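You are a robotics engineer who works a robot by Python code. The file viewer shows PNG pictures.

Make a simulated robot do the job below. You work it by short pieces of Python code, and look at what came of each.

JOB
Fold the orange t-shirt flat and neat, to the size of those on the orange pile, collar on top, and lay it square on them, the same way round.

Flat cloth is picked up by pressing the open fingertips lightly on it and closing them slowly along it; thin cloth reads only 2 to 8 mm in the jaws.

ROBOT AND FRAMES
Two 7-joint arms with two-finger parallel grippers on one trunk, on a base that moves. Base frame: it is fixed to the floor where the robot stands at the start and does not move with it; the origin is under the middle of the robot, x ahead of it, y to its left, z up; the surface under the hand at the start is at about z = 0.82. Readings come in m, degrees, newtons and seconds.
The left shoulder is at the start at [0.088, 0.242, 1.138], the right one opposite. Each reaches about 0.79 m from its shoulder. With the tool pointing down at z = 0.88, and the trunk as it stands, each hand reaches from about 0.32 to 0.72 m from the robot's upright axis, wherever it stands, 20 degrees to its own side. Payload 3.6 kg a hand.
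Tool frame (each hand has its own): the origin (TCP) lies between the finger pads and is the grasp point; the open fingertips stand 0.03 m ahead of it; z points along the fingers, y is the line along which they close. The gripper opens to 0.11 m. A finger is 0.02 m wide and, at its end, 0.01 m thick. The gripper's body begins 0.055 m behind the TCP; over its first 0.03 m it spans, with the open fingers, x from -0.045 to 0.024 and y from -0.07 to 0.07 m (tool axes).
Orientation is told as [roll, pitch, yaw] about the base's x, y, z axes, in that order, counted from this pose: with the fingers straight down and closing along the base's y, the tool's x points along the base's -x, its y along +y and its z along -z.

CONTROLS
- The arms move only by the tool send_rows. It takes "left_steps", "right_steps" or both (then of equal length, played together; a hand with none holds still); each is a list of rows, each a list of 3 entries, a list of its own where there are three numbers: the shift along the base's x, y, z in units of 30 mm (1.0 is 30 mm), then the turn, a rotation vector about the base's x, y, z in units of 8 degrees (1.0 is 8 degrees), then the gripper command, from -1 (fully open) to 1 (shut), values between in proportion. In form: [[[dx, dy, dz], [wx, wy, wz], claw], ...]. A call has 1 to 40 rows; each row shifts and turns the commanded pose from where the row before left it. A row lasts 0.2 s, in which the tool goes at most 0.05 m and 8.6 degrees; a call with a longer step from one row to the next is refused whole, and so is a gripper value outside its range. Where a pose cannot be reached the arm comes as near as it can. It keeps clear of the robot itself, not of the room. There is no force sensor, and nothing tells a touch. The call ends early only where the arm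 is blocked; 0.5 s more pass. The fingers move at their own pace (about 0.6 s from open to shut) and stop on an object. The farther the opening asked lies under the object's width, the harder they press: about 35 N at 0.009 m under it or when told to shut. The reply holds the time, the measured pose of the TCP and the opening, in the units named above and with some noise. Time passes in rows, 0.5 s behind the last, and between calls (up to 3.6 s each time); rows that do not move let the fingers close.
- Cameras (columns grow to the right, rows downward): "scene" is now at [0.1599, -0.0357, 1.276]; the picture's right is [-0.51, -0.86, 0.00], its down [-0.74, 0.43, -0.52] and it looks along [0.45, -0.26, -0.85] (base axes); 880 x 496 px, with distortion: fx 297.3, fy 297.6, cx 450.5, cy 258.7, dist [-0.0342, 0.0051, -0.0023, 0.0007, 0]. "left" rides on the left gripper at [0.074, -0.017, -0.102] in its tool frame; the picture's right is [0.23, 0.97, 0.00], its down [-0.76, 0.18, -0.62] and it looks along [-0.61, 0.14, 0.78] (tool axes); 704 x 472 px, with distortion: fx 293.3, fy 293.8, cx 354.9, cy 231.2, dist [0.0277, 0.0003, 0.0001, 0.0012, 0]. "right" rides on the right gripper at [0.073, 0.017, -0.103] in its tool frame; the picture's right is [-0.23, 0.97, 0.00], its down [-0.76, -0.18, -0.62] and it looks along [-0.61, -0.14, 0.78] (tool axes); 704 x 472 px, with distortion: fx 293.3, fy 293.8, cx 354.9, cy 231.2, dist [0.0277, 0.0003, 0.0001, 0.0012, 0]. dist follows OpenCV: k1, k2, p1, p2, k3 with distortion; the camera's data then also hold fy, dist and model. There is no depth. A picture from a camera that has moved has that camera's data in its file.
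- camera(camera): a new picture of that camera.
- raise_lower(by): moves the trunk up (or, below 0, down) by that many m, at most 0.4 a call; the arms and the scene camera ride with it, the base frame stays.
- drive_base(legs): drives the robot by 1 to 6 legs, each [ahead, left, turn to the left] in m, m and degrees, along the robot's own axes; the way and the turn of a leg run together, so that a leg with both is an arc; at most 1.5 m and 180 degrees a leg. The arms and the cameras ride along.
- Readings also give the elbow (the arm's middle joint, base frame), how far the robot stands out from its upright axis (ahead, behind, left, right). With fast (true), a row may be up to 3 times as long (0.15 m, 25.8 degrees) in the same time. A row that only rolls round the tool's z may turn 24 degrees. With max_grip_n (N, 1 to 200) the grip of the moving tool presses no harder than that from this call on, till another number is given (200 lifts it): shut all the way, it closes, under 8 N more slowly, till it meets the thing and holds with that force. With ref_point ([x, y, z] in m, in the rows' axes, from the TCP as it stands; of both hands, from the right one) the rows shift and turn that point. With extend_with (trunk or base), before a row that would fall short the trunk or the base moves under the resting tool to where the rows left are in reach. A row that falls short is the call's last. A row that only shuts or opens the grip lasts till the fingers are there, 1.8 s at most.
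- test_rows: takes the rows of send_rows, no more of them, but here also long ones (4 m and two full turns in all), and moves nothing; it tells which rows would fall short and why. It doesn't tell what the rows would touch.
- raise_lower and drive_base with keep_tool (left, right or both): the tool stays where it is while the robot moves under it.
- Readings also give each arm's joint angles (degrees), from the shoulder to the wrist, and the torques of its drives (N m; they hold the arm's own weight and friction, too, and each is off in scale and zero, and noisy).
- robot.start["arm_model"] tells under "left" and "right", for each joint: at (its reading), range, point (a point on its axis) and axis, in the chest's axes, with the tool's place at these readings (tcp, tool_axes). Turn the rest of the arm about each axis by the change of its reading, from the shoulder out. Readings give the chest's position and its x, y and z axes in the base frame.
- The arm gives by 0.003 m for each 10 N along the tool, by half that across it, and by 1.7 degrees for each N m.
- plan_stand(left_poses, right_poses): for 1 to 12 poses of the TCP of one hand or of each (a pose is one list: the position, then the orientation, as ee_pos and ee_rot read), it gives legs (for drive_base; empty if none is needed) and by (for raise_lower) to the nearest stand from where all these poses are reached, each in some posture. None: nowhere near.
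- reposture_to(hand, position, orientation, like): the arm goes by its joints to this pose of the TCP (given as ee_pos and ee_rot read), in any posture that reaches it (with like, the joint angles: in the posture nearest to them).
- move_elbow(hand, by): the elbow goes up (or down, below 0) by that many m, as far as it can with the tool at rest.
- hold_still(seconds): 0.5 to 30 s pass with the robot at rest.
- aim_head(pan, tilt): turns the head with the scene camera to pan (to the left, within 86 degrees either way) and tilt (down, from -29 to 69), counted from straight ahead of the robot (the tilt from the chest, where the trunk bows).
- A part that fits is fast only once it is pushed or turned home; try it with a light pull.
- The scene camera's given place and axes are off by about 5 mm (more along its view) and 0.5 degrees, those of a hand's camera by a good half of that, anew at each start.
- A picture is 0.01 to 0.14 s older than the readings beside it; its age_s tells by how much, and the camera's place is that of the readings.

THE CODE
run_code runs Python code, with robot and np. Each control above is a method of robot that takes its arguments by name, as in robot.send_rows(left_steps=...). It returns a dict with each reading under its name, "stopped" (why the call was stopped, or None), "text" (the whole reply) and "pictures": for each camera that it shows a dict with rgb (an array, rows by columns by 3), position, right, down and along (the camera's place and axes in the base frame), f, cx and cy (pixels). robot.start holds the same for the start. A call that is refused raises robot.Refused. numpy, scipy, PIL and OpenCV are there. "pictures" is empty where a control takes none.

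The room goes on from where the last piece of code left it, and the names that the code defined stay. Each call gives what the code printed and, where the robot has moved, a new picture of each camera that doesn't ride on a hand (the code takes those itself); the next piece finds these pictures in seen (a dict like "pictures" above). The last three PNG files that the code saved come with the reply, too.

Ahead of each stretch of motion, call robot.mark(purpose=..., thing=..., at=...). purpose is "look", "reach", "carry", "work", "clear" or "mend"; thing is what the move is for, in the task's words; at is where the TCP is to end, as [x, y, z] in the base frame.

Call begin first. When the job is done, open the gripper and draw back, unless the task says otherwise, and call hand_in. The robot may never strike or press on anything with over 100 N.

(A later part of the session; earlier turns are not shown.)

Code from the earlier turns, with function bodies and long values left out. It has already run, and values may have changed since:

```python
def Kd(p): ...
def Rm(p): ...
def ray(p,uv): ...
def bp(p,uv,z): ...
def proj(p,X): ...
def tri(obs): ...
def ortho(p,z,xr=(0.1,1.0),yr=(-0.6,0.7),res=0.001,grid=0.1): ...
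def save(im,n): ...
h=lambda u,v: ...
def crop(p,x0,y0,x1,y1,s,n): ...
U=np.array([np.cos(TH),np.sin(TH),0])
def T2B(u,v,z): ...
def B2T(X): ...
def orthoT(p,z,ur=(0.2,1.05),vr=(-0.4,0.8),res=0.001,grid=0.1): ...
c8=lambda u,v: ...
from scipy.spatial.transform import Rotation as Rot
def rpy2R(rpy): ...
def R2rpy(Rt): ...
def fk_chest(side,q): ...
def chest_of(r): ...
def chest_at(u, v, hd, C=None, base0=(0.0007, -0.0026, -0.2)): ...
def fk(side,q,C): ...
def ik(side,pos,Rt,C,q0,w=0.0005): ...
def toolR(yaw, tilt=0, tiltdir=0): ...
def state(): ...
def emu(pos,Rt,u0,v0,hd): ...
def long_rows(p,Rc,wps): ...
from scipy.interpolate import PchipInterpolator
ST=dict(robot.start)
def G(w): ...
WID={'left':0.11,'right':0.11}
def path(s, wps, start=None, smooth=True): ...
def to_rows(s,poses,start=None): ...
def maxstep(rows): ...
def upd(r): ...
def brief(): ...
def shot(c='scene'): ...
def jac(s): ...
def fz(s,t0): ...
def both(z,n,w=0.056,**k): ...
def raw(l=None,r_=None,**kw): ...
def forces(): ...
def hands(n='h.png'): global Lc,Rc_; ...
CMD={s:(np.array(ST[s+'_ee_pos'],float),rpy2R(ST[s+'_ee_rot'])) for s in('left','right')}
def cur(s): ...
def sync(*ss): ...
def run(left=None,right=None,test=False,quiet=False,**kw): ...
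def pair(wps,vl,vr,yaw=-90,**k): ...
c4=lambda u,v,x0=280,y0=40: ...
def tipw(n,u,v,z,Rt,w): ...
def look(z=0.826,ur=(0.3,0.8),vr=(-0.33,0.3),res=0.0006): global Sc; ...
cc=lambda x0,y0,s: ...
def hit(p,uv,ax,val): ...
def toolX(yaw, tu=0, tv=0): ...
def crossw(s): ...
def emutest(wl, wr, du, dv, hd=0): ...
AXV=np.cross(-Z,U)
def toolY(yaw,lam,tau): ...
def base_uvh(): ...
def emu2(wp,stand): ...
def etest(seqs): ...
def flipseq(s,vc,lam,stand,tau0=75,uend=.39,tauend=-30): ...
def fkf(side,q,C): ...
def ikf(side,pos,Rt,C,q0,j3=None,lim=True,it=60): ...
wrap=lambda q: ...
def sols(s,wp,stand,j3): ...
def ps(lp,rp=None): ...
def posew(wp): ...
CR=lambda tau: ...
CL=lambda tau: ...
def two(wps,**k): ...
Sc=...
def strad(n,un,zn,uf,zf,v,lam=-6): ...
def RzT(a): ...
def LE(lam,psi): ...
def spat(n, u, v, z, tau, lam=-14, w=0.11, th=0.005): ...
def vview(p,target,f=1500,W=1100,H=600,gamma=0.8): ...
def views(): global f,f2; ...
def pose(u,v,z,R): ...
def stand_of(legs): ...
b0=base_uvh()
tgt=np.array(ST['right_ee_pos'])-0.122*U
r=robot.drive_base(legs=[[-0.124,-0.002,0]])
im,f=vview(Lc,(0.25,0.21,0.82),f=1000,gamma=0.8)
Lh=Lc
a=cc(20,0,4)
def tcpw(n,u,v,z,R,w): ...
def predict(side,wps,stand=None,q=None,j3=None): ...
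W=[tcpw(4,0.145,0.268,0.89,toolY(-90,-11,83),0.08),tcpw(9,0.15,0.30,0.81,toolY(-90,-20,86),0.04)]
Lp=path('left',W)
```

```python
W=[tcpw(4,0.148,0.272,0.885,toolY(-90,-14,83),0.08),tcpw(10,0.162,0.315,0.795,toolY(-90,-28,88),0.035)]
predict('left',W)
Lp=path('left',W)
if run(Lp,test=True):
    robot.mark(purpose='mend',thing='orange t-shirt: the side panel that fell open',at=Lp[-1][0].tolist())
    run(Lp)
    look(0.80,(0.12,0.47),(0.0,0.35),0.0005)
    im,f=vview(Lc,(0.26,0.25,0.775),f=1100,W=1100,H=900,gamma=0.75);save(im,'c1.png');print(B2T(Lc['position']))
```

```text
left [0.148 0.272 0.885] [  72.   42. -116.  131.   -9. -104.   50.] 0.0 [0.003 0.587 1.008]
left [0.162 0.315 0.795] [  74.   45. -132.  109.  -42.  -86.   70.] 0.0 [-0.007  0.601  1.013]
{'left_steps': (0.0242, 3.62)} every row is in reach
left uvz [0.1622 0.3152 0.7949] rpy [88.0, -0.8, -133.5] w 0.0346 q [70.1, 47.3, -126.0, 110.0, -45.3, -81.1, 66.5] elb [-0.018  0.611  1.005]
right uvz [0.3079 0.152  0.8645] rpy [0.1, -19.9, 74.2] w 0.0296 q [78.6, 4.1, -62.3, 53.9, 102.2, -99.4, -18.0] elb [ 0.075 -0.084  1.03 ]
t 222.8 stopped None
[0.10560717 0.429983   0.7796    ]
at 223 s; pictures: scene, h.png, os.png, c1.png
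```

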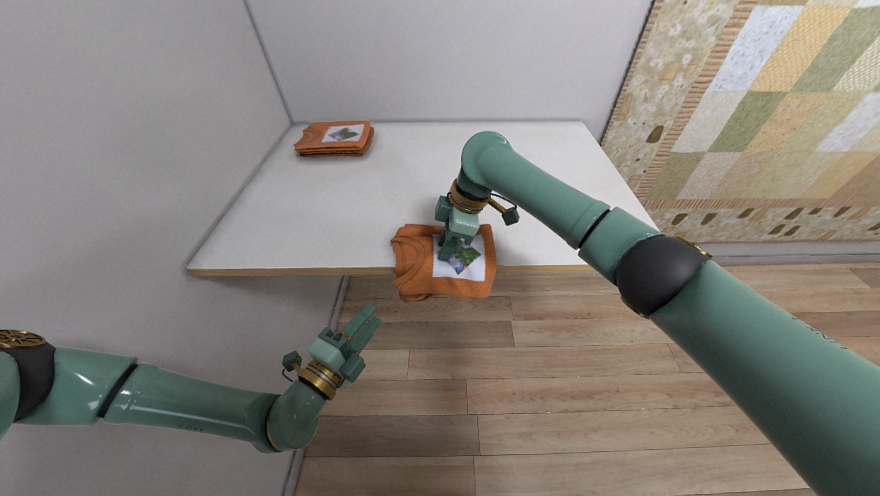

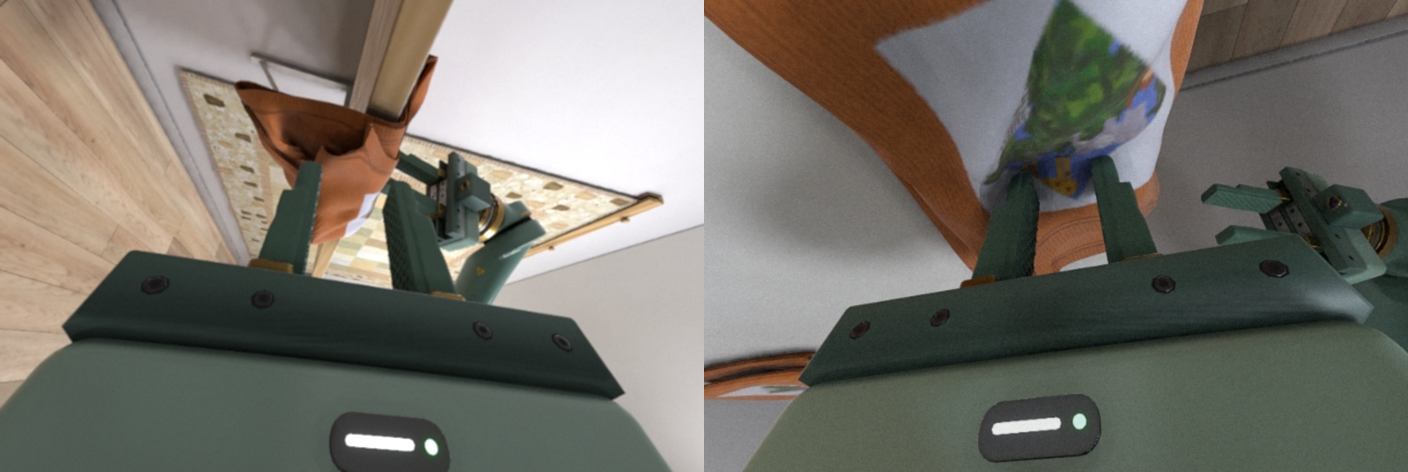

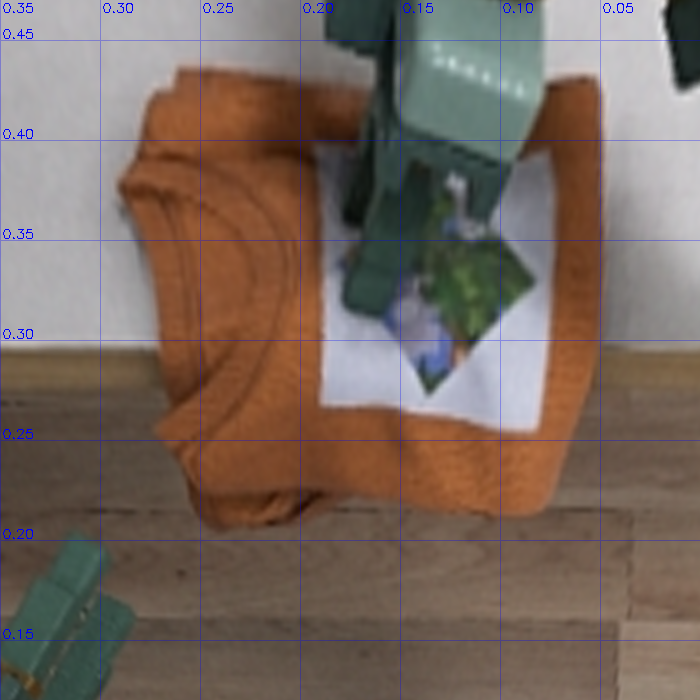

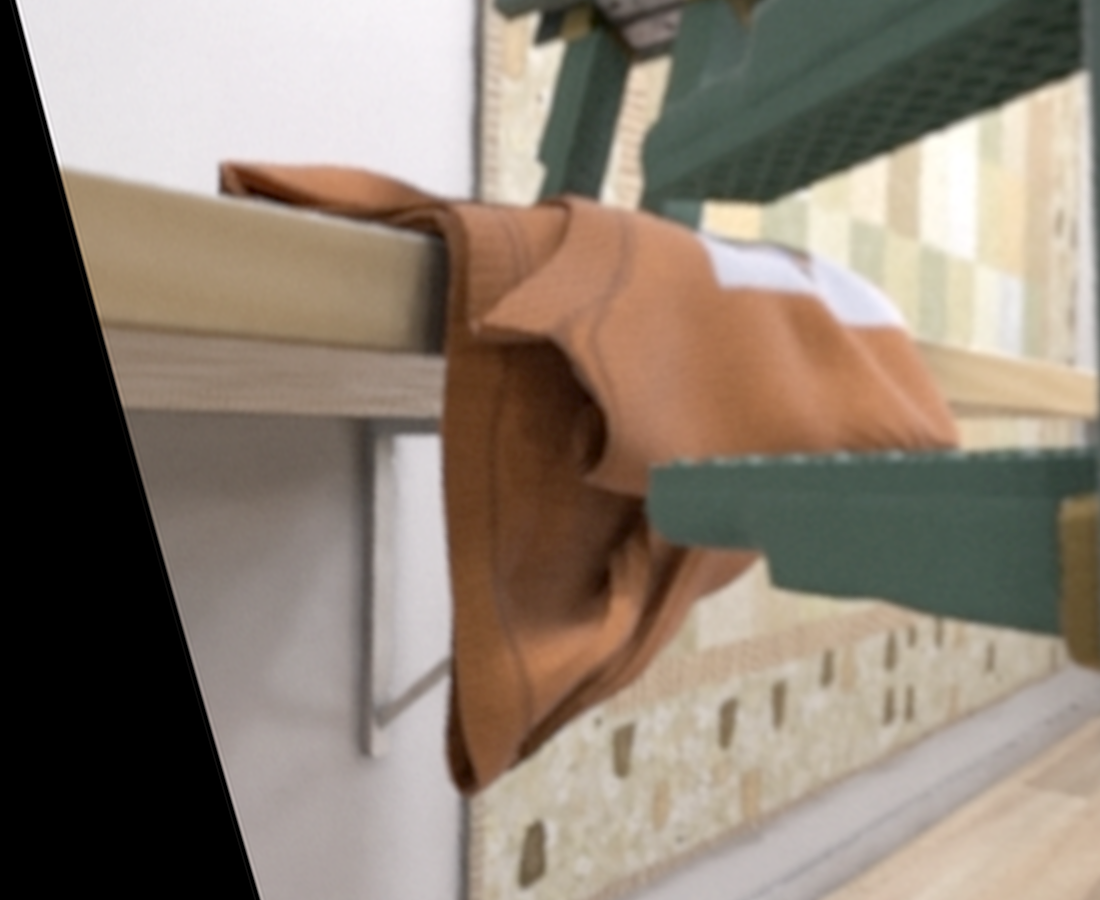

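```python
Lk=Lc;fk=f;Sk=Sc
o=lambda x,y:proj(Sc,T2B(0.47-y*0.0005,0.35-x*0.0005,0.80)[None])[0]
for n,obs in[('flap corner',[(Lc,f(468,793)),(Sc,o(207,527))]),('shoulder',[(Lc,f(583,485)),(Lh,a(353,105))]),('collar tip',[(Lc,f(476,328)),(Sc,o(155,430))]),('print corner',[(Lc,f(717,287)),(Lh,a(724,562)),(Sc,o(322,405))])]:
    X,e=tri(obs);print(n,B2T(X).round(4),e)
for xy in[(468,793),(452,720),(445,420),(446,240),(525,755),(600,700),(690,605),(755,560)]: print(xy,hit(Lc,f(*xy),0,0.274).round(3))
print('edge',[hit(Lc,f(*xy),2,0.82).round(3) for xy in[(70,172),(440,235)]],[hit(Lc,f(*xy),0,0.28).round(3) for xy in[(70,172),(440,235),(105,325),(440,350)]])
def LR(yaw,slope,roll):
    # tool pointing yaw (deg from +u, + to left), slope down, rolled; roll=90 is closing vertical with the camera on the left
    R0=toolY(-90,0,90)
    R=RzT(yaw)@Rot.from_rotvec(AXV*np.radians(-slope)).as_matrix()@R0
    return Rot.from_rotvec(R[:,2]*np.radians(roll-90)).as_matrix()@R
for ro in(0,90,180,270): R=LR(-52,0,ro);print(ro,B2T(R[:,2]).round(2),'cam',B2T(R[:,0]).round(2))
print(B2T(LR(-52,20,90)[:,2]))
```

```text
flap corner [0.2719 0.2639 0.7019] [np.float64(0.0006), np.float64(0.0006)]
shoulder [0.2484 0.2544 0.7686] [np.float64(0.001), np.float64(0.001)]
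collar tip [0.2574 0.2738 0.7987] [np.float64(0.0013), np.float64(0.0013)]
print corner [0.2563 0.1897 0.8147] [np.float64(0.001), np.float64(0.002), np.float64(0.0017)]
(468, 793) [0.274 0.261 0.7  ]
(452, 720) [0.274 0.266 0.717]
(445, 420) [0.274 0.268 0.781]
(446, 240) [0.274 0.267 0.819]
(525, 755) [0.274 0.243 0.704]
(600, 700) [0.274 0.215 0.712]
(690, 605) [0.274 0.174 0.731]
(755, 560) [0.274 0.139 0.74 ]
edge [array([0.276, 0.347, 0.82 ]), array([0.273, 0.27 , 0.82 ])] [array([0.28 , 0.345, 0.821]), array([0.28 , 0.263, 0.822]), array([0.28 , 0.34 , 0.797]), array([0.28 , 0.263, 0.797])]
0 [ 0.62 -0.79 -0.  ] cam [-0. -0. -1.]
90 [ 0.62 -0.79 -0.  ] cam [0.79 0.62 0.  ]
180 [ 0.62 -0.79 -0.  ] cam [-0. -0.  1.]
270 [ 0.62 -0.79 -0.  ] cam [-0.79 -0.62 -0.  ]
[ 0.57853255 -0.74048789 -0.34202014]
at 223 s; pictures: none, as the robot has not moved
```

```python
def seqA(off=0):
    return [tipw(0,0.235,0.305,0.745,LR(-45,0,135+off),0.035),tipw(0,0.25,0.285,0.712,LR(-55,0,180+off),0.035),tipw(0,0.274,0.252,0.712,LR(-55,0,180+off),0.035),
     tipw(0,0.248,0.254,0.728,LR(-54,0,110+off),0),tipw(0,0.262,0.254,0.745,LR(-53,0,45+off),0),tipw(0,0.274,0.254,0.765,LR(-52,0,5+off),0),
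     tipw(0,0.258,0.254,0.79,LR(-52,0,-5+off),0),tipw(0,0.258,0.254,0.815,LR(-52,8,-35+off),0),tipw(0,0.27,0.254,0.836,LR(-52,15,-70+off),0),tipw(0,0.29,0.254,0.838,LR(-52,18,-85+off),0)]
for st in[(-0.305,0.16,-1),(-0.22,0.10,-1),(-0.16,0.09,-1)]:
    print(st);predict('left',seqA(),st)
```

```text
(-0.305, 0.16, -1)
left [0.214 0.326 0.745] [  76.   37. -139.   81.  -65.  -78.   54.] 0.0 [0.019 0.567 1.007]
left [0.233 0.31  0.712] [  73.   26. -144.   61.  -70.  -83.   27.] 0.0 [0.032 0.518 0.981]
left [0.257 0.277 0.712] [  72.   21. -143.   55.  -69.  -80.   28.] 0.0001 [0.039 0.49  0.974]
left [0.23  0.278 0.728] [  74.   28. -139.   69.  -72.  -76.   88.] 0.0 [0.034 0.523 0.989]
left [0.244 0.278 0.745] [  75.   30. -134.   71.  -76.  -71.  151.] 0.0001 [0.034 0.534 0.997]
left [0.256 0.278 0.765] [ 59.  44. -98.  83. -94. -39. 166.] 0.039 [-0.003  0.583  0.994]
left [0.24  0.278 0.79 ] [ 51.  48. -85.  93. -95. -29. 166.] 0.0411 [-0.033  0.608  0.988]
left [0.24  0.277 0.819] [ 24.  36. -36.  96. -73.  22. 131.] 0.0 [-0.125  0.567  0.887]
left [0.252 0.277 0.844] [ 54.  50. -74. 100. -40.   1. 167.] 0.0 [-0.052  0.62   0.982]
left [0.272 0.276 0.847] [ 65.  50. -84.  97. -22.   0. 170.] 0.0 [-0.026  0.615  1.007]
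(-0.22, 0.1, -1)
left [0.214 0.326 0.745] [  73.   49. -143.   92.  -71.  -86.   52.] 0.0001 [0.059 0.56  1.016]
left [0.233 0.31  0.712] [  72.   39. -146.   76.  -74.  -90.   21.] 0.0001 [0.084 0.52  0.993]
left [0.257 0.277 0.712] [  72.   35. -145.   74.  -72.  -86.   20.] 0.0 [0.098 0.499 0.989]
left [0.23  0.278 0.728] [  73.   41. -142.   83.  -76.  -82.   82.] 0.0 [0.084 0.526 1.   ]
left [0.244 0.278 0.745] [  74.   43. -138.   86.  -79.  -77.  145.] 0.0001 [0.081 0.536 1.01 ]
left [0.256 0.278 0.765] [  65.   55. -116.   99.  -82.  -53.  160.] 0.0394 [0.005 0.586 0.995]
left [0.24  0.278 0.79 ] [ 41.  62. -83. 108. -93. -34. 160.] 0.0416 [-0.011  0.599  1.005]
left [0.24  0.277 0.819] [  1.  41. -18. 109. -70.  29. 122.] 0.0001 [-0.137  0.539  0.896]
left [0.252 0.277 0.844] [ 23.  62. -46. 115. -55.   7. 170.] 0.0 [-0.069  0.604  0.979]
left [0.272 0.276 0.847] [ 43.  65. -67. 113. -31.   2. 170.] 0.0 [-0.03   0.609  1.011]
(-0.16, 0.09, -1)
left [0.214 0.326 0.745] [  70.   53. -145.   98.  -72.  -91.   48.] 0.0 [0.096 0.567 1.014]
left [0.233 0.31  0.712] [  69.   45. -146.   84.  -77.  -92.   14.] 0.0 [0.121 0.534 0.993]
left [0.257 0.277 0.712] [  70.   40. -145.   83.  -75.  -88.   12.] 0.0 [0.137 0.515 0.989]
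left [0.23  0.278 0.728] [  69.   46. -142.   91.  -78.  -85.   75.] 0.0001 [0.12  0.538 0.997]
left [0.244 0.278 0.745] [  71.   49. -140.   94.  -80.  -80.  139.] 0.0001 [0.116 0.549 1.009]
left [0.256 0.278 0.765] [  68.   56. -128.  101.  -86.  -66.  169.] 0.0158 [0.061 0.584 1.006]
left [0.24  0.278 0.79 ] [  66.   63. -124.  111.  -86.  -59.  169.] 0.0247 [0.036 0.601 1.019]
left [0.24  0.277 0.819] [ -3.  64. -34. 124. -93.  -7. 169.] 0.0349 [-0.049  0.613  1.006]
left [0.252 0.277 0.844] [ -2.  62. -26. 124. -65.   9. 172.] 0.0001 [-0.073  0.599  0.978]
left [0.272 0.276 0.847] [ 20.  70. -48. 123. -38.   1. 172.] 0.0001 [-0.024  0.614  1.013]
at 223 s; pictures: none, as the robot has not moved
```

```python
def rollpath(wps,start):
    # wps: (row, u,v,z (tips), yaw, slope, roll, w); start the same without row
    ts=[0]+[w[0] for w in wps];A=np.array([start]+[w[1:] for w in wps],float)
    t=np.arange(1,ts[-1]+1);P=PchipInterpolator([-1]+ts+[ts[-1]+1],np.vstack([A[:1],A,A[-1:]]))(t)
    Wd=np.interp(t,ts,A[:,6]);out=[]
    for p,w in zip(P,Wd):
        R=LR(*p[3:6]);out.append((T2B(*p[:3])-0.03*R[:,2],R,w))
    return out
def curLR():
    p,R=CMD['left'];z=B2T(R[:,2]);yaw=np.degrees(np.arctan2(z[1],z[0]));sl=-np.degrees(np.arcsin(z[2]))
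    d=Rot.from_matrix(R@LR(yaw,sl,90).T).as_rotvec()@R[:,2]
    return [*B2T(p+0.03*R[:,2]),yaw,sl,90+np.degrees(d),WID['left']]
s0=curLR();print(np.round(s0,3))
B=[(0,0.235,0.30,0.745,-45,0,180,0.035),(0,0.235,0.30,0.73,-50,0,270,0.035),(0,0.25,0.285,0.712,-55,0,350,0.035),(0,0.274,0.252,0.712,-55,0,350,0.035),
   (0,0.248,0.254,0.728,-53,0,290,0),(0,0.262,0.254,0.745,-51,0,225,0),(0,0.274,0.254,0.765,-49,0,185,0),(0,0.258,0.254,0.79,-47,0,175,0),(0,0.258,0.254,0.815,-45,8,145,0),(0,0.27,0.254,0.836,-42,15,110,0),(0,0.29,0.254,0.838,-40,18,95,0)]
predict('left',[tipw(0,*b[1:4],LR(*b[4:7]),0) for b in B])
print(robot.test_rows(left_steps=long_rows(*cur('left'),[(tipw(0,*b[1:4],LR(*b[4:7]),0)[1],LR(*b[4:7]),0) for b in B]))['text'])
```

```text
[ 1.8800e-01  3.0100e-01  7.9400e-01 -2.8014e+01  1.7660e+00  8.9061e+01
  3.5000e-02]
left [0.214 0.321 0.745] [  79.   33. -146.   82.  -57.  -84.   11.] 0.0 [0.035 0.55  1.015]
left [0.216 0.323 0.73 ] [  77.   31. -146.   74.  -64.  -84.  -72.] 0.0 [0.033 0.543 1.003]
left [0.233 0.31  0.712] [  73.   26. -146.   61.  -68.  -84. -143.] 0.0 [0.035 0.516 0.983]
left [0.257 0.277 0.712] [  73.   20. -145.   56.  -67.  -81. -141.] 0.0001 [0.042 0.488 0.976]
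left [0.23  0.278 0.728] [  75.   27. -141.   70.  -69.  -77.  -93.] 0.0001 [0.038 0.521 0.991]
left [0.243 0.277 0.745] [  75.   30. -135.   73.  -72.  -71.  -32.] 0.0 [0.035 0.534 0.998]
left [0.254 0.277 0.765] [  77.   33. -131.   77.  -72.  -67.    4.] 0.0001 [0.033 0.546 1.007]
left [0.238 0.276 0.79 ] [  79.   37. -130.   88.  -69.  -64.    4.] 0.0 [0.027 0.568 1.022]
left [0.237 0.275 0.819] [  85.   43. -128.  100.  -60.  -51.   18.] 0.0 [0.022 0.592 1.054]
left [0.248 0.273 0.844] [  88.   46. -122.  107.  -44.  -39.   33.] 0.0 [0.016 0.604 1.07 ]
left [0.268 0.272 0.847] [  88.   45. -118.  105.  -35.  -35.   39.] 0.0 [0.021 0.6   1.071]
every row is in reach
at 223 s; pictures: scene
```

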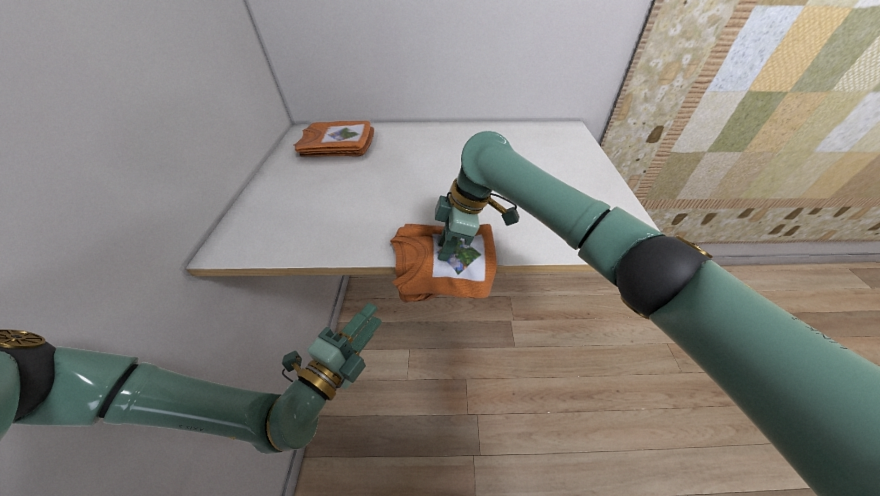

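```python
wp=[(7,0.215,0.305,0.755,-42,0,215,0.04),(14,0.244,0.296,0.714,-55,0,352,0.04),(16,0.256,0.281,0.712,-55,0,352,0.04)]
Lp=rollpath(wp,s0);rows=to_rows('left',Lp);print(maxstep(rows))
robot.mark(purpose='mend',thing='orange t-shirt: corner of the side panel that fell open',at=Lp[-1][0].tolist())
run(Lp,fast=True);s0=list(wp[-1][1:])
hands();Sc=shot()
im,f=vview(Lc,(0.265,0.26,0.735),f=1100,W=1100,H=900,gamma=0.75);save(im,'c1.png');print(B2T(Lc['position']))
```

```text
(np.float64(0.011), np.float64(26.11))
Traceback (most recent call last):
  File "code103", line 4, in <module>
    run(Lp,fast=True);s0=list(wp[-1][1:])
    ~~~^^^^^^^^^^^^^^
  File "code14", line 12, in run
    r=robot.send_rows(**a,**kw);upd(r)
Refused: row 10 steps farther than a row can; nothing moved
at 223 s; pictures: scene
```

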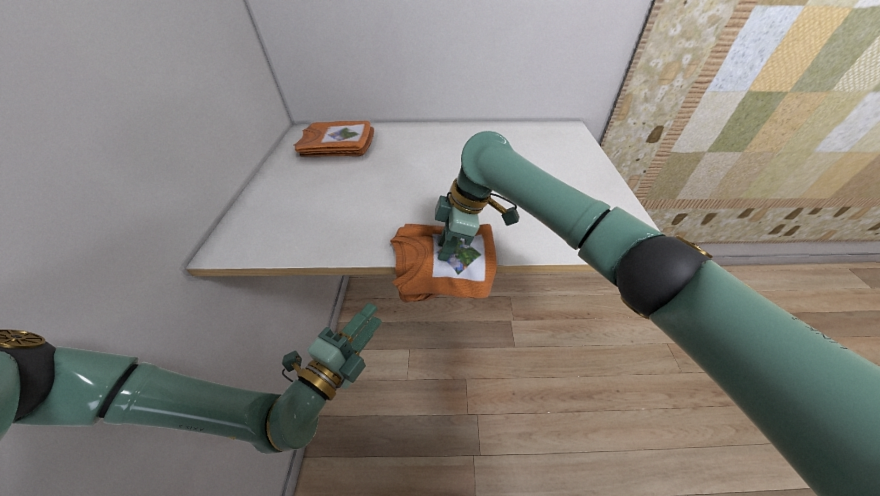

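```python
wp=[(8,0.215,0.305,0.755,-42,0,218,0.04),(17,0.250,0.289,0.713,-55,0,350,0.04),(19,0.256,0.281,0.712,-55,0,352,0.04)]
Lp=rollpath(wp,s0);rows=to_rows('left',Lp);print(maxstep(rows))
run(Lp,fast=True);s0=list(wp[-1][1:])
hands();Sc=shot()
im,f=vview(Lc,(0.265,0.26,0.735),f=1100,W=1100,H=900,gamma=0.75);save(im,'c1.png');print(B2T(Lc['position']))
```

```text
(np.float64(0.0085), np.float64(21.51))
left uvz [0.239  0.3051 0.7127] rpy [-89.6, -82.2, 19.0] w 0.0398 q [65.7, 32.0, -124.2, 60.9, -91.2, -70.4, -147.0] elb [0.009 0.542 0.964]
right uvz [0.3079 0.1521 0.8645] rpy [0.1, -19.9, 74.2] w 0.0296 q [78.6, 4.1, -62.3, 53.7, 102.1, -99.4, -18.1] elb [ 0.075 -0.084  1.03 ]
t 227.1 stopped None
[0.15760519 0.37564023 0.6414    ]
at 227 s; pictures: scene, h.png, c1.png
```

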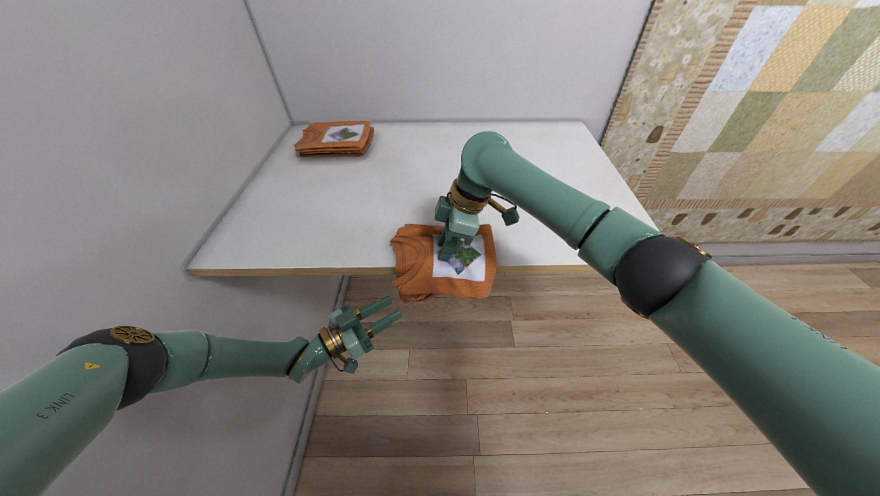

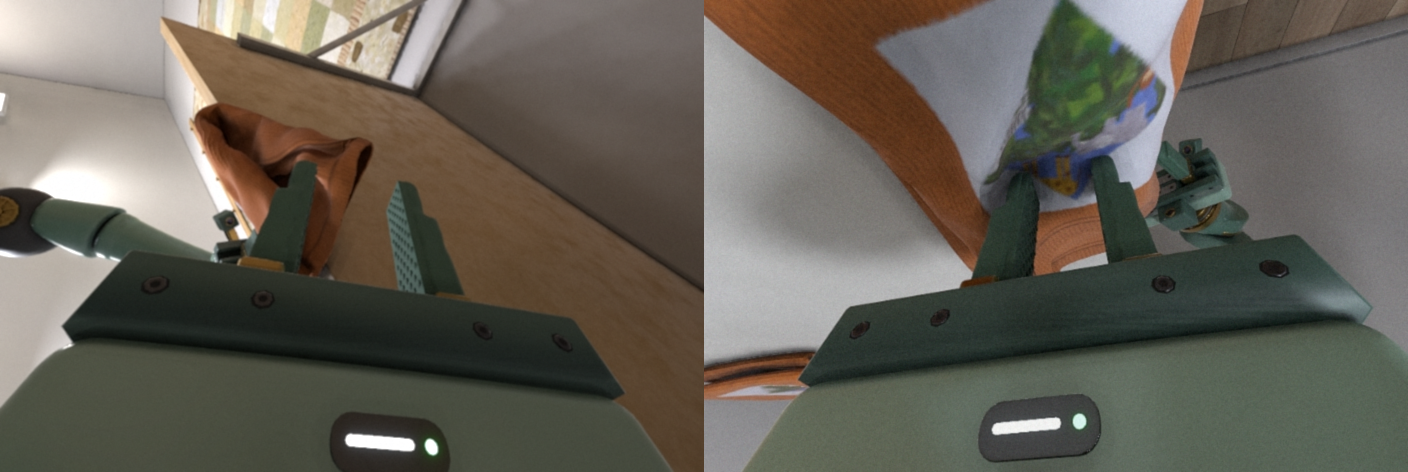

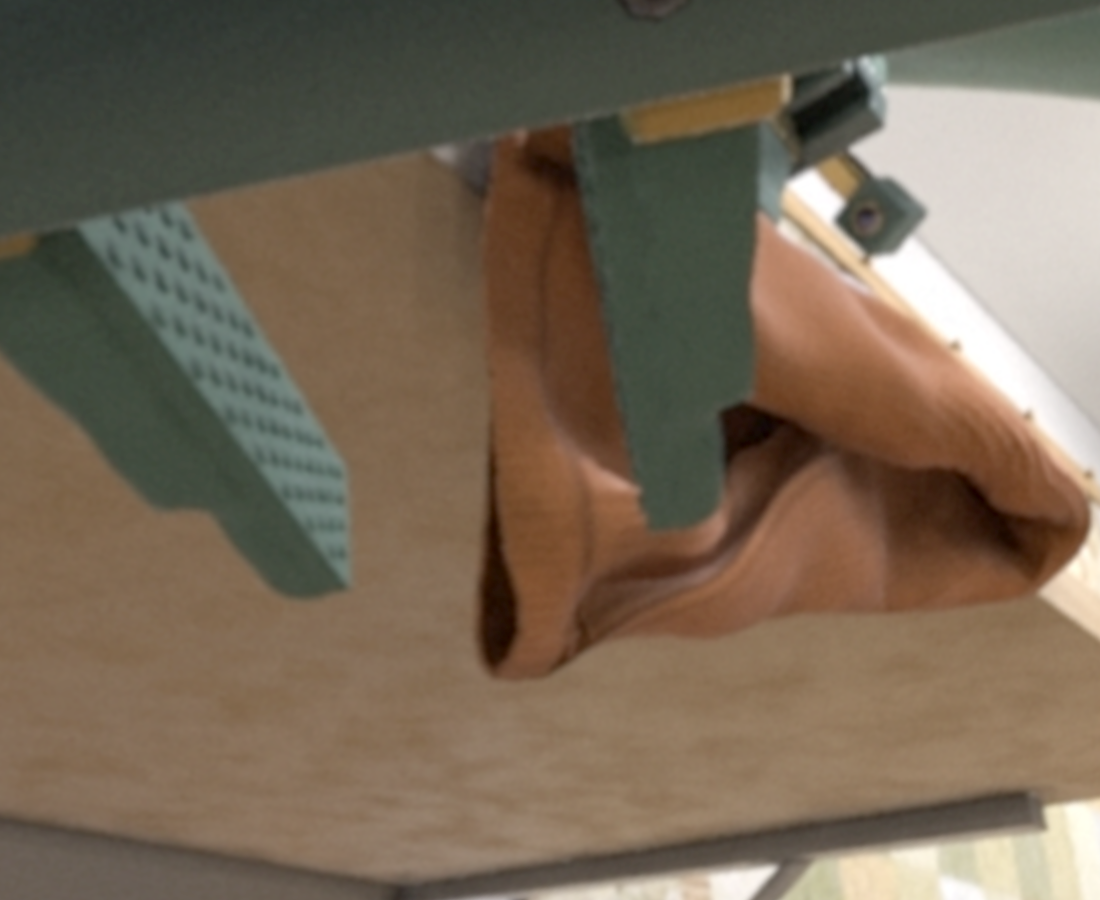

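```python
X,e=tri([(Lc,f(495,677)),(Lk,fk(468,793))]);c=B2T(X);print(c.round(4),e)
c=np.array([np.clip(c[0],0.266,0.278),np.clip(c[1],0.258,0.27),np.clip(c[2],0.696,0.708)])
g=(c[0]+0.004,c[1]-0.012,c[2]+0.011)
wp=[(4,*g,-55,0,352,0.036),(9,g[0]+0.001,g[1]-0.001,g[2],-55,0,352,0.0),(10,g[0]+0.001,g[1]-0.001,g[2],-55,0,352,0.0)]
Lp=rollpath(wp,s0);run(Lp);s0=list(wp[-1][1:]);print(s0)
hands()
im,f=vview(Lc,(0.265,0.25,0.735),f=1100,W=1100,H=900,gamma=0.75);save(im,'c1.png')
```

```text
[0.2773 0.2587 0.699 ] [np.float64(0.0006), np.float64(0.0006)]
left uvz [0.2651 0.2699 0.7105] rpy [-89.7, -81.9, 19.5] w 0.0025 q [65.1, 25.2, -122.7, 53.5, -91.0, -67.7, -145.1] elb [0.02  0.508 0.953]
right uvz [0.3079 0.152  0.8645] rpy [0.1, -19.9, 74.2] w 0.0296 q [78.6, 4.1, -62.3, 53.7, 102.1, -99.4, -18.1] elb [ 0.075 -0.084  1.03 ]
t 235.1 stopped None
[np.float64(0.2822544875777176), np.float64(0.2456550533228003), np.float64(0.7099952103003524), -55, 0, 352, 0.0]
at 235 s; pictures: scene, h.png, c1.png
```

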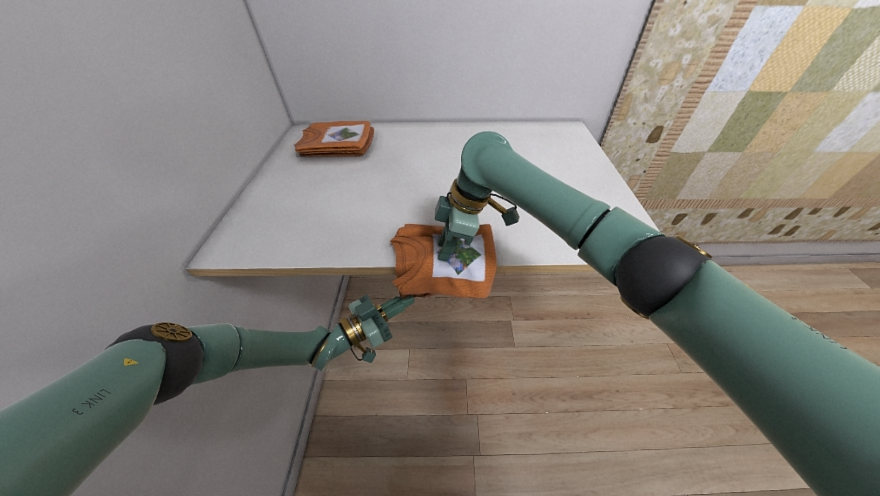

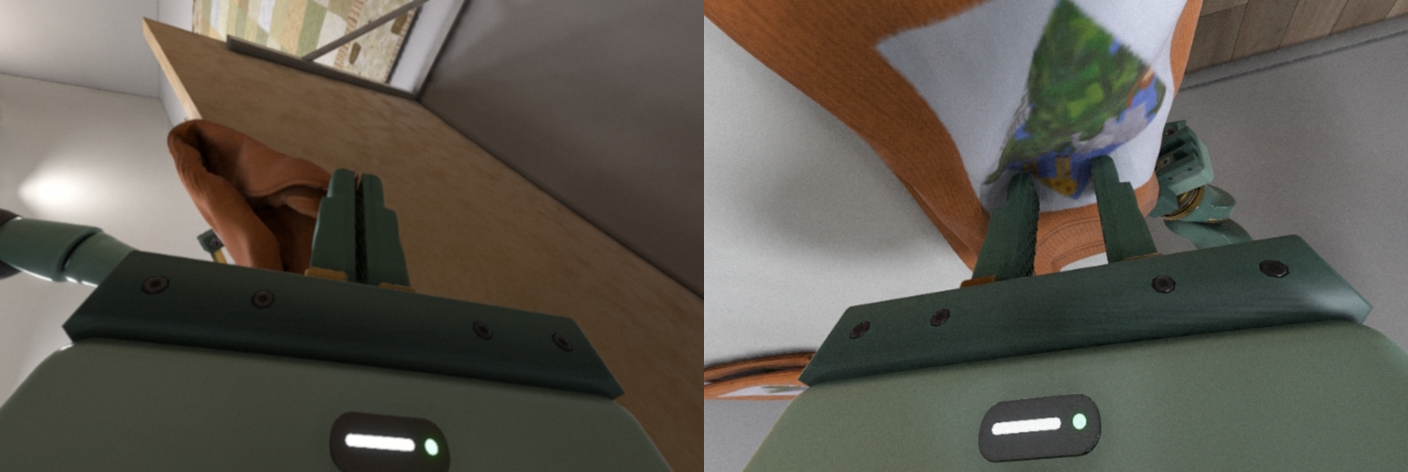

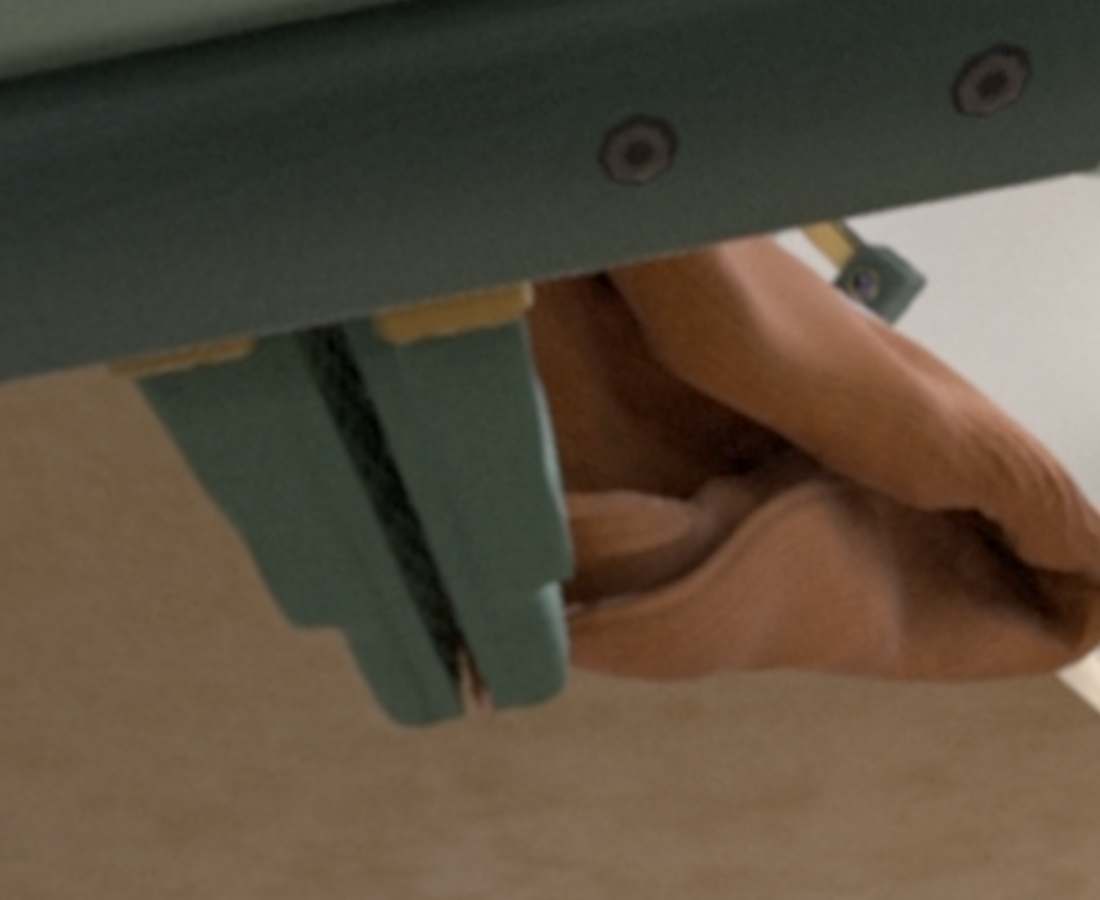

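```python
wp=[(9,0.256,0.249,0.722,-53,0,293,0),(18,0.257,0.254,0.742,-51,0,228,0),(26,0.270,0.257,0.764,-49,0,184,0)]
Lp=rollpath(wp,s0)
if run(Lp,test=True):
    robot.mark(purpose='mend',thing='orange t-shirt: fold the side panel in again',at=Lp[-1][0].tolist())
    run(Lp);s0=list(wp[-1][1:])
    look(0.80,(0.12,0.47),(0.0,0.35),0.0005)
    im,f=vview(Lc,(0.262,0.23,0.775),f=1100,W=1100,H=900,gamma=0.75);save(im,'c1.png');print(B2T(Lc['position']))
```

```text
{'left_steps': (0.0048, 8.7)} every row is in reach
Traceback (most recent call last):
  File "code106", line 5, in <module>
    run(Lp);s0=list(wp[-1][1:])
    ~~~^^^^
  File "code14", line 12, in run
    r=robot.send_rows(**a,**kw);upd(r)
Refused: row 7 steps farther than a row can; nothing moved
at 235 s; pictures: scene
```

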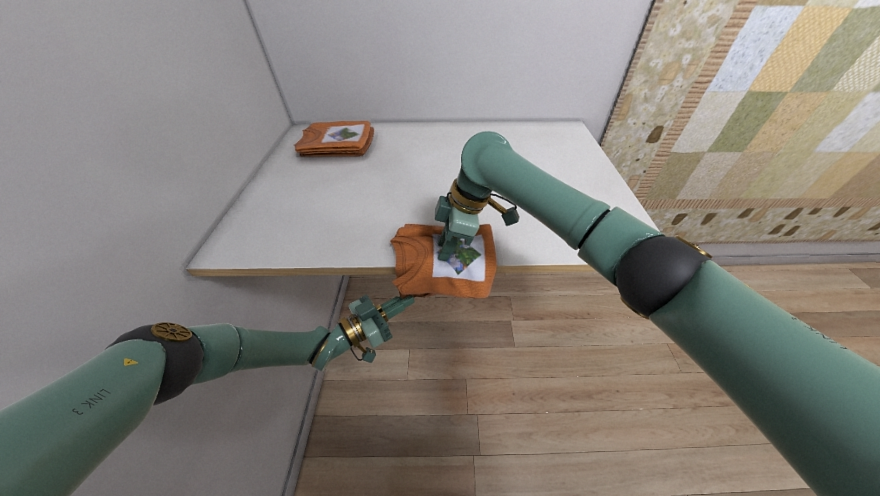

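```python
wp=[(10,0.256,0.249,0.722,-53,0,291,0),(19,0.257,0.254,0.742,-51,0,228,0),(27,0.270,0.257,0.764,-49,0,184,0)]
Lp=rollpath(wp,s0)
if run(Lp,test=True):
    run(Lp);s0=list(wp[-1][1:])
    look(0.80,(0.12,0.47),(0.0,0.35),0.0005)
    im,f=vview(Lc,(0.262,0.23,0.775),f=1100,W=1100,H=900,gamma=0.75);save(im,'c1.png');print(B2T(Lc['position']))
```

```text
{'left_steps': (0.0043, 8.1)} every row is in reach
left uvz [0.2502 0.2794 0.7642] rpy [-92.2, 86.0, 23.4] w 0.0025 q [70.0, 37.2, -118.9, 78.3, -83.6, -58.6, 2.3] elb [0.012 0.566 0.99 ]
right uvz [0.3079 0.1521 0.8645] rpy [0.1, -19.9, 74.2] w 0.0296 q [78.6, 4.0, -62.3, 53.7, 102.1, -99.3, -18.2] elb [ 0.075 -0.084  1.03 ]
t 241.2 stopped None
[0.19152744 0.3662099  0.8378    ]
at 241 s; pictures: scene, h.png, os.png, c1.png
```

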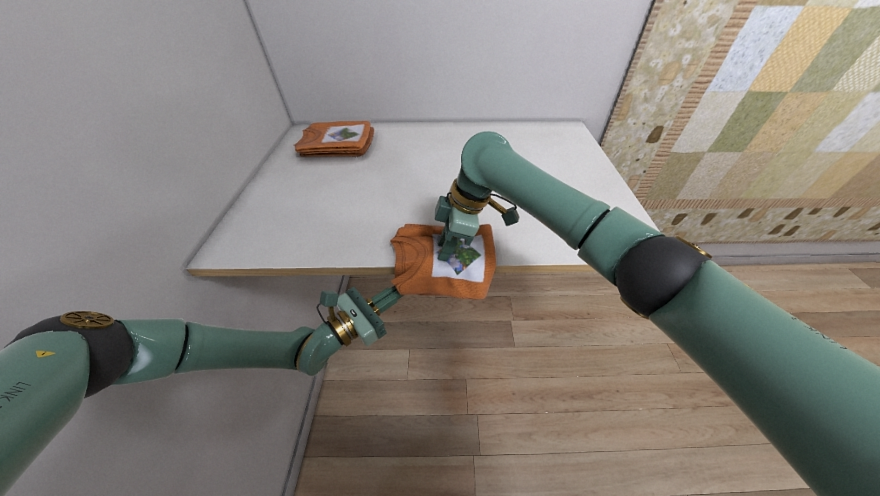

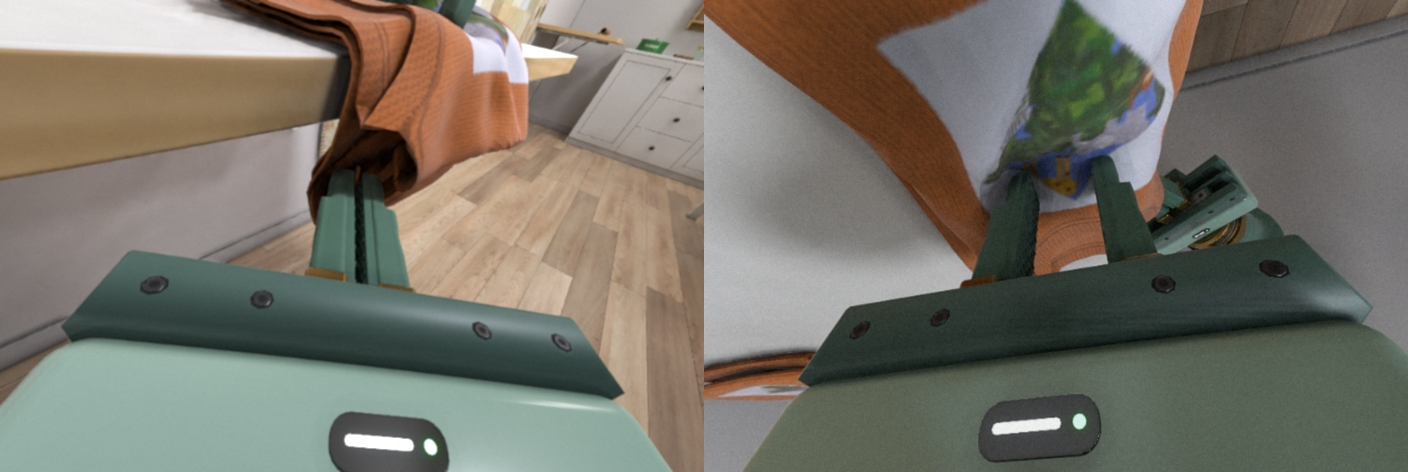

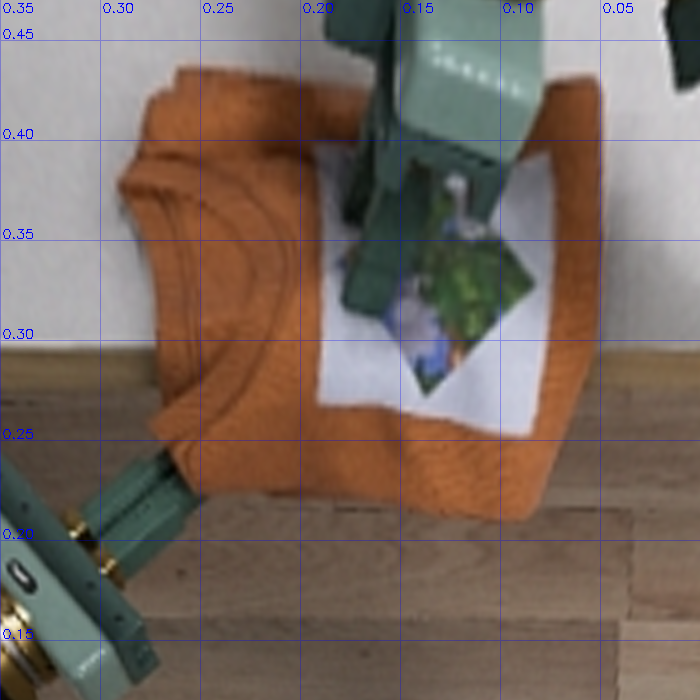

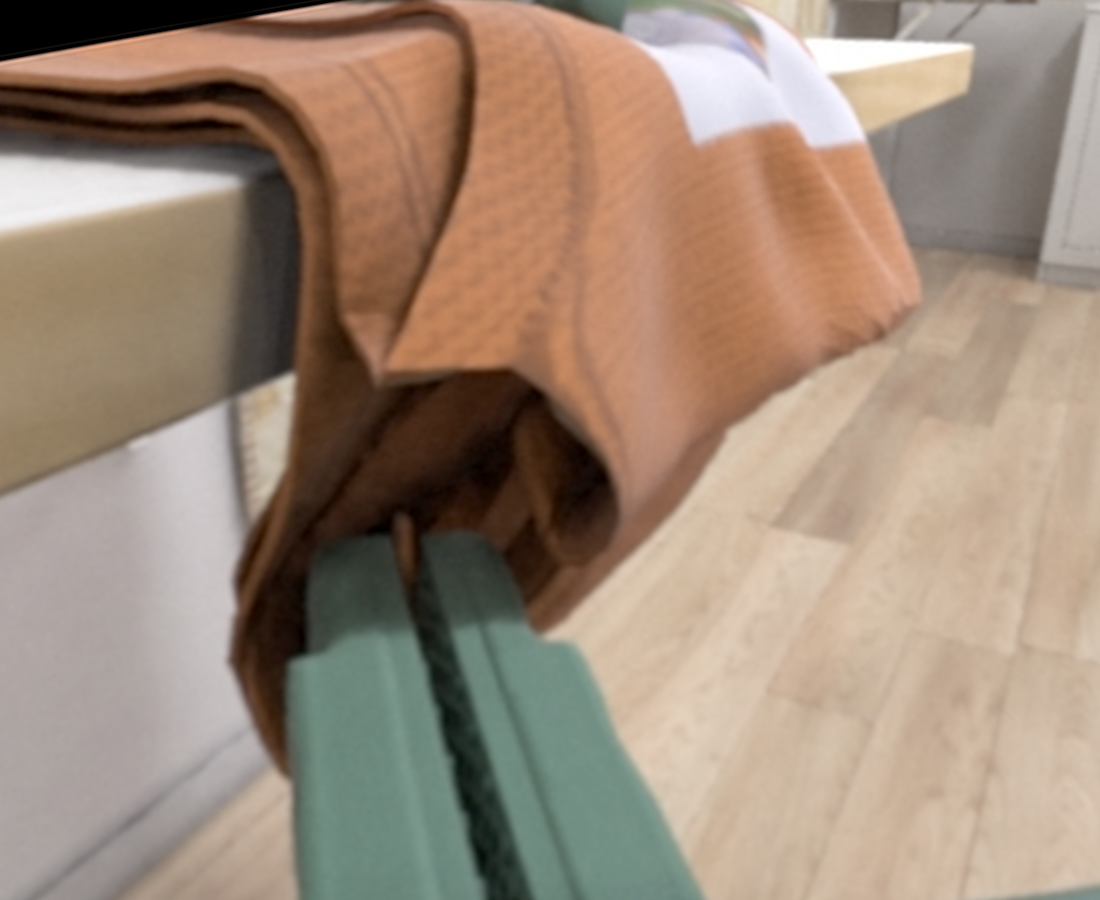

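```python
def RAn(rho,tilt):  # right anchor: fingers' line turned by rho, tilt about that line (20 at start, negative = wrist toward the robot after a 90 turn)
    return RzT(rho)@toolY(-270,tilt,0)
for st in[(-0.22,0.06,0),(-0.22,0.0,0),(-0.21,0.08,15)]:
    print('=====',st)
    predict('right',[tipw(0,0.308,0.163,0.834,RAn(0,20),0),tipw(0,0.36,0.163,0.834,RAn(0,22),0),tipw(0,0.385,0.175,0.834,RAn(25,5),0),tipw(0,0.38,0.19,0.834,RAn(55,-15),0),tipw(0,0.34,0.20,0.834,RAn(85,-25),0)],st)
    predict('left',[tipw(0,0.258,0.257,0.79,LR(-47,0,178),0),tipw(0,0.296,0.257,0.838,LR(-40,18,95),0),tipw(0,0.22,0.30,0.86,LR(-20,10,90),0),tipw(0,0.19,0.17,0.825,LR(45,0,90),0),tipw(0,0.265,0.215,0.825,LR(50,0,90),0)],st)
```

```text
===== (-0.22, 0.06, 0)
right [0.308 0.153 0.862] [ 75.   0. -69.  70.  97. -97.   2.] 0.0 [ 0.154 -0.155  1.011]
right [0.36  0.152 0.862] [ 78.  -6. -64.  51.  97. -94. -13.] 0.0 [ 0.156 -0.125  1.028]
right [0.386 0.173 0.864] [ 92. -21. -90.  22. 115. -92. -44.] 0.0226 [ 0.144 -0.04   1.092]
right [0.374 0.194 0.863] [  87.  -21.  -84.   35.   89. -100.  -54.] 0.0323 [ 0.145 -0.041  1.093]
right [0.327 0.201 0.861] [ 86. -17. -91.  58.  81. -99. -67.] 0.0 [ 0.148 -0.062  1.062]
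left [0.238 0.279 0.79 ] [  71.   58. -124.   98.  -89.  -64.    6.] 0.0001 [0.02  0.554 1.03 ]
left [0.274 0.275 0.847] [  83.   67. -118.  117.  -59.  -29.   48.] 0.0 [0.002 0.579 1.081]
left [0.192 0.31  0.865] [  69.   75. -119.  134.  -45.  -67.   50.] 0.0 [-0.051  0.597  1.07 ]
left [0.169 0.149 0.825] [  22.    2.  -71.   93.  -14. -156.   63.] 0.0 [-0.065  0.286  0.832]
left [0.246 0.192 0.825] [  31.    5.  -65.   86.   -9. -150.   61.] 0.0 [-0.013  0.3    0.848]
===== (-0.22, 0.0, 0)
right [0.308 0.153 0.862] [ 77. -11. -69.  56.  94. -94.  -1.] 0.0002 [ 0.147 -0.153  1.026]
right [0.36  0.152 0.862] [ 82. -21. -64.  28.  95. -88. -22.] 0.0 [ 0.14  -0.107  1.06 ]
right [0.386 0.173 0.864] [ 93. -21. -99.  30. 118. -82. -39.] 0.0566 [ 0.144 -0.104  1.083]
right [0.374 0.194 0.863] [  94.  -21. -103.   43.  102.  -85.  -51.] 0.0742 [ 0.142 -0.104  1.073]
right [0.327 0.201 0.861] [ 89. -21. -97.  50.  84. -91. -66.] 0.0588 [ 0.134 -0.104  1.045]
left [0.238 0.279 0.79 ] [  72.   63. -126.   92.  -96.  -69.   18.] 0.0 [0.003 0.509 1.044]
left [0.274 0.275 0.847] [  91.   73. -126.  112.  -86.  -27.   75.] 0.0001 [-0.024  0.534  1.101]
left [0.192 0.31  0.865] [  78.   85. -127.  129.  -59.  -58.   61.] 0.0 [-0.091  0.55   1.102]
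left [0.169 0.149 0.825] [  22.   13.  -71.  103.   -6. -160.   66.] 0.0001 [-0.062  0.287  0.836]
left [0.246 0.192 0.825] [  32.   16.  -67.   95.   -0. -153.   65.] 0.0 [-0.011  0.301  0.855]
===== (-0.21, 0.08, 15)
right [0.308 0.153 0.862] [ 70.  28. -66.  97.  98. -98.  16.] 0.0001 [ 0.214 -0.183  0.999]
right [0.36  0.152 0.862] [ 71.  25. -62.  85.  99. -96.   4.] 0.0001 [ 0.218 -0.169  1.002]
right [0.386 0.173 0.864] [  81.   10.  -69.   62.  105. -112.  -17.] 0.0 [ 0.232 -0.083  1.041]
right [0.374 0.194 0.863] [  83.    4.  -77.   65.   95. -119.  -32.] 0.0 [ 0.225 -0.046  1.046]
right [0.327 0.201 0.861] [  80.   10.  -82.   89.   83. -118.  -46.] 0.0 [ 0.227 -0.081  1.028]
left [0.238 0.279 0.79 ] [  75.   38. -125.   91.  -91.  -56.    7.] 0.0 [-0.013  0.563  1.01 ]
left [0.274 0.275 0.847] [  85.   44. -115.  108.  -49.  -24.   39.] 0.0 [-0.015  0.586  1.059]
left [0.192 0.31  0.865] [  73.   54. -115.  128.  -35.  -60.   38.] 0.0 [-0.081  0.612  1.032]
left [0.169 0.149 0.825] [  24.  -11.  -79.   79.  -26. -140.   52.] 0.0 [-0.096  0.272  0.845]
left [0.246 0.192 0.825] [  33.  -12.  -72.   69.  -22. -134.   52.] 0.0 [-0.045  0.278  0.865]
at 241 s; pictures: none, as the robot has not moved
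```

```python
robot.mark(purpose='mend',thing='orange t-shirt: fold the side panel in again',at=tipw(0,0.258,0.257,0.79,LR(-47,0,178),0)[1].tolist())
r=robot.drive_base(legs=[[0.088,-0.088,16]],keep_tool='both');upd(r);print(r['stopped'],base_uvh());brief()
sync();s0=curLR();print(np.round(s0,3))
if s0[5]<0:s0[5]+=360
wp=[(3,0.263,0.257,0.777,-48,0,181,0),(6,0.257,0.257,0.79,-47,0,176,0)]
Lp=rollpath(wp,s0)
if r['stopped'] is None and run(Lp,test=True):
    run(Lp);s0=list(wp[-1][1:])
look(0.80,(0.12,0.47),(0.0,0.35),0.0005)
im,f=vview(Lc,(0.262,0.23,0.795),f=1000,W=1100,H=900,gamma=0.75);save(im,'c1.png');print(B2T(Lc['position']))
```

```text
None (np.float64(-0.20405007490654112), np.float64(0.08745322710246294), np.float64(15.499999999999998))
left uvz [0.2473 0.2851 0.7643] rpy [-87.8, 85.9, 28.3] w 0.0025 q [72.7, 34.1, -124.7, 82.5, -94.8, -58.3, 7.0] elb [-0.003  0.553  0.994]
right uvz [0.3068 0.1582 0.8647] rpy [-0.2, -20.0, 75.0] w 0.0298 q [70.1, 28.8, -66.0, 99.3, 98.4, -98.0, 17.1] elb [ 0.219 -0.18   1.001]
t 244.4 stopped None
[ 2.67000e-01  2.63000e-01  7.64000e-01 -4.84940e+01  1.57000e-01
  1.84097e+02  0.00000e+00]
{'left_steps': (0.0061, 2.17)} every row is in reach
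left uvz [0.2368 0.2794 0.7903] rpy [92.3, 86.2, -150.2] w 0.0025 q [74.3, 38.0, -123.3, 91.6, -91.6, -54.5, 6.9] elb [-0.014  0.569  1.006]
right uvz [0.3068 0.1579 0.8652] rpy [-0.2, -19.9, 75.0] w 0.0298 q [70.1, 28.9, -66.0, 99.3, 98.5, -98.0, 17.2] elb [ 0.219 -0.18   1.001]
t 246.1 stopped None
[0.18260409 0.37111642 0.8611    ]
at 246 s; pictures: scene, h.png, os.png, c1.png
```

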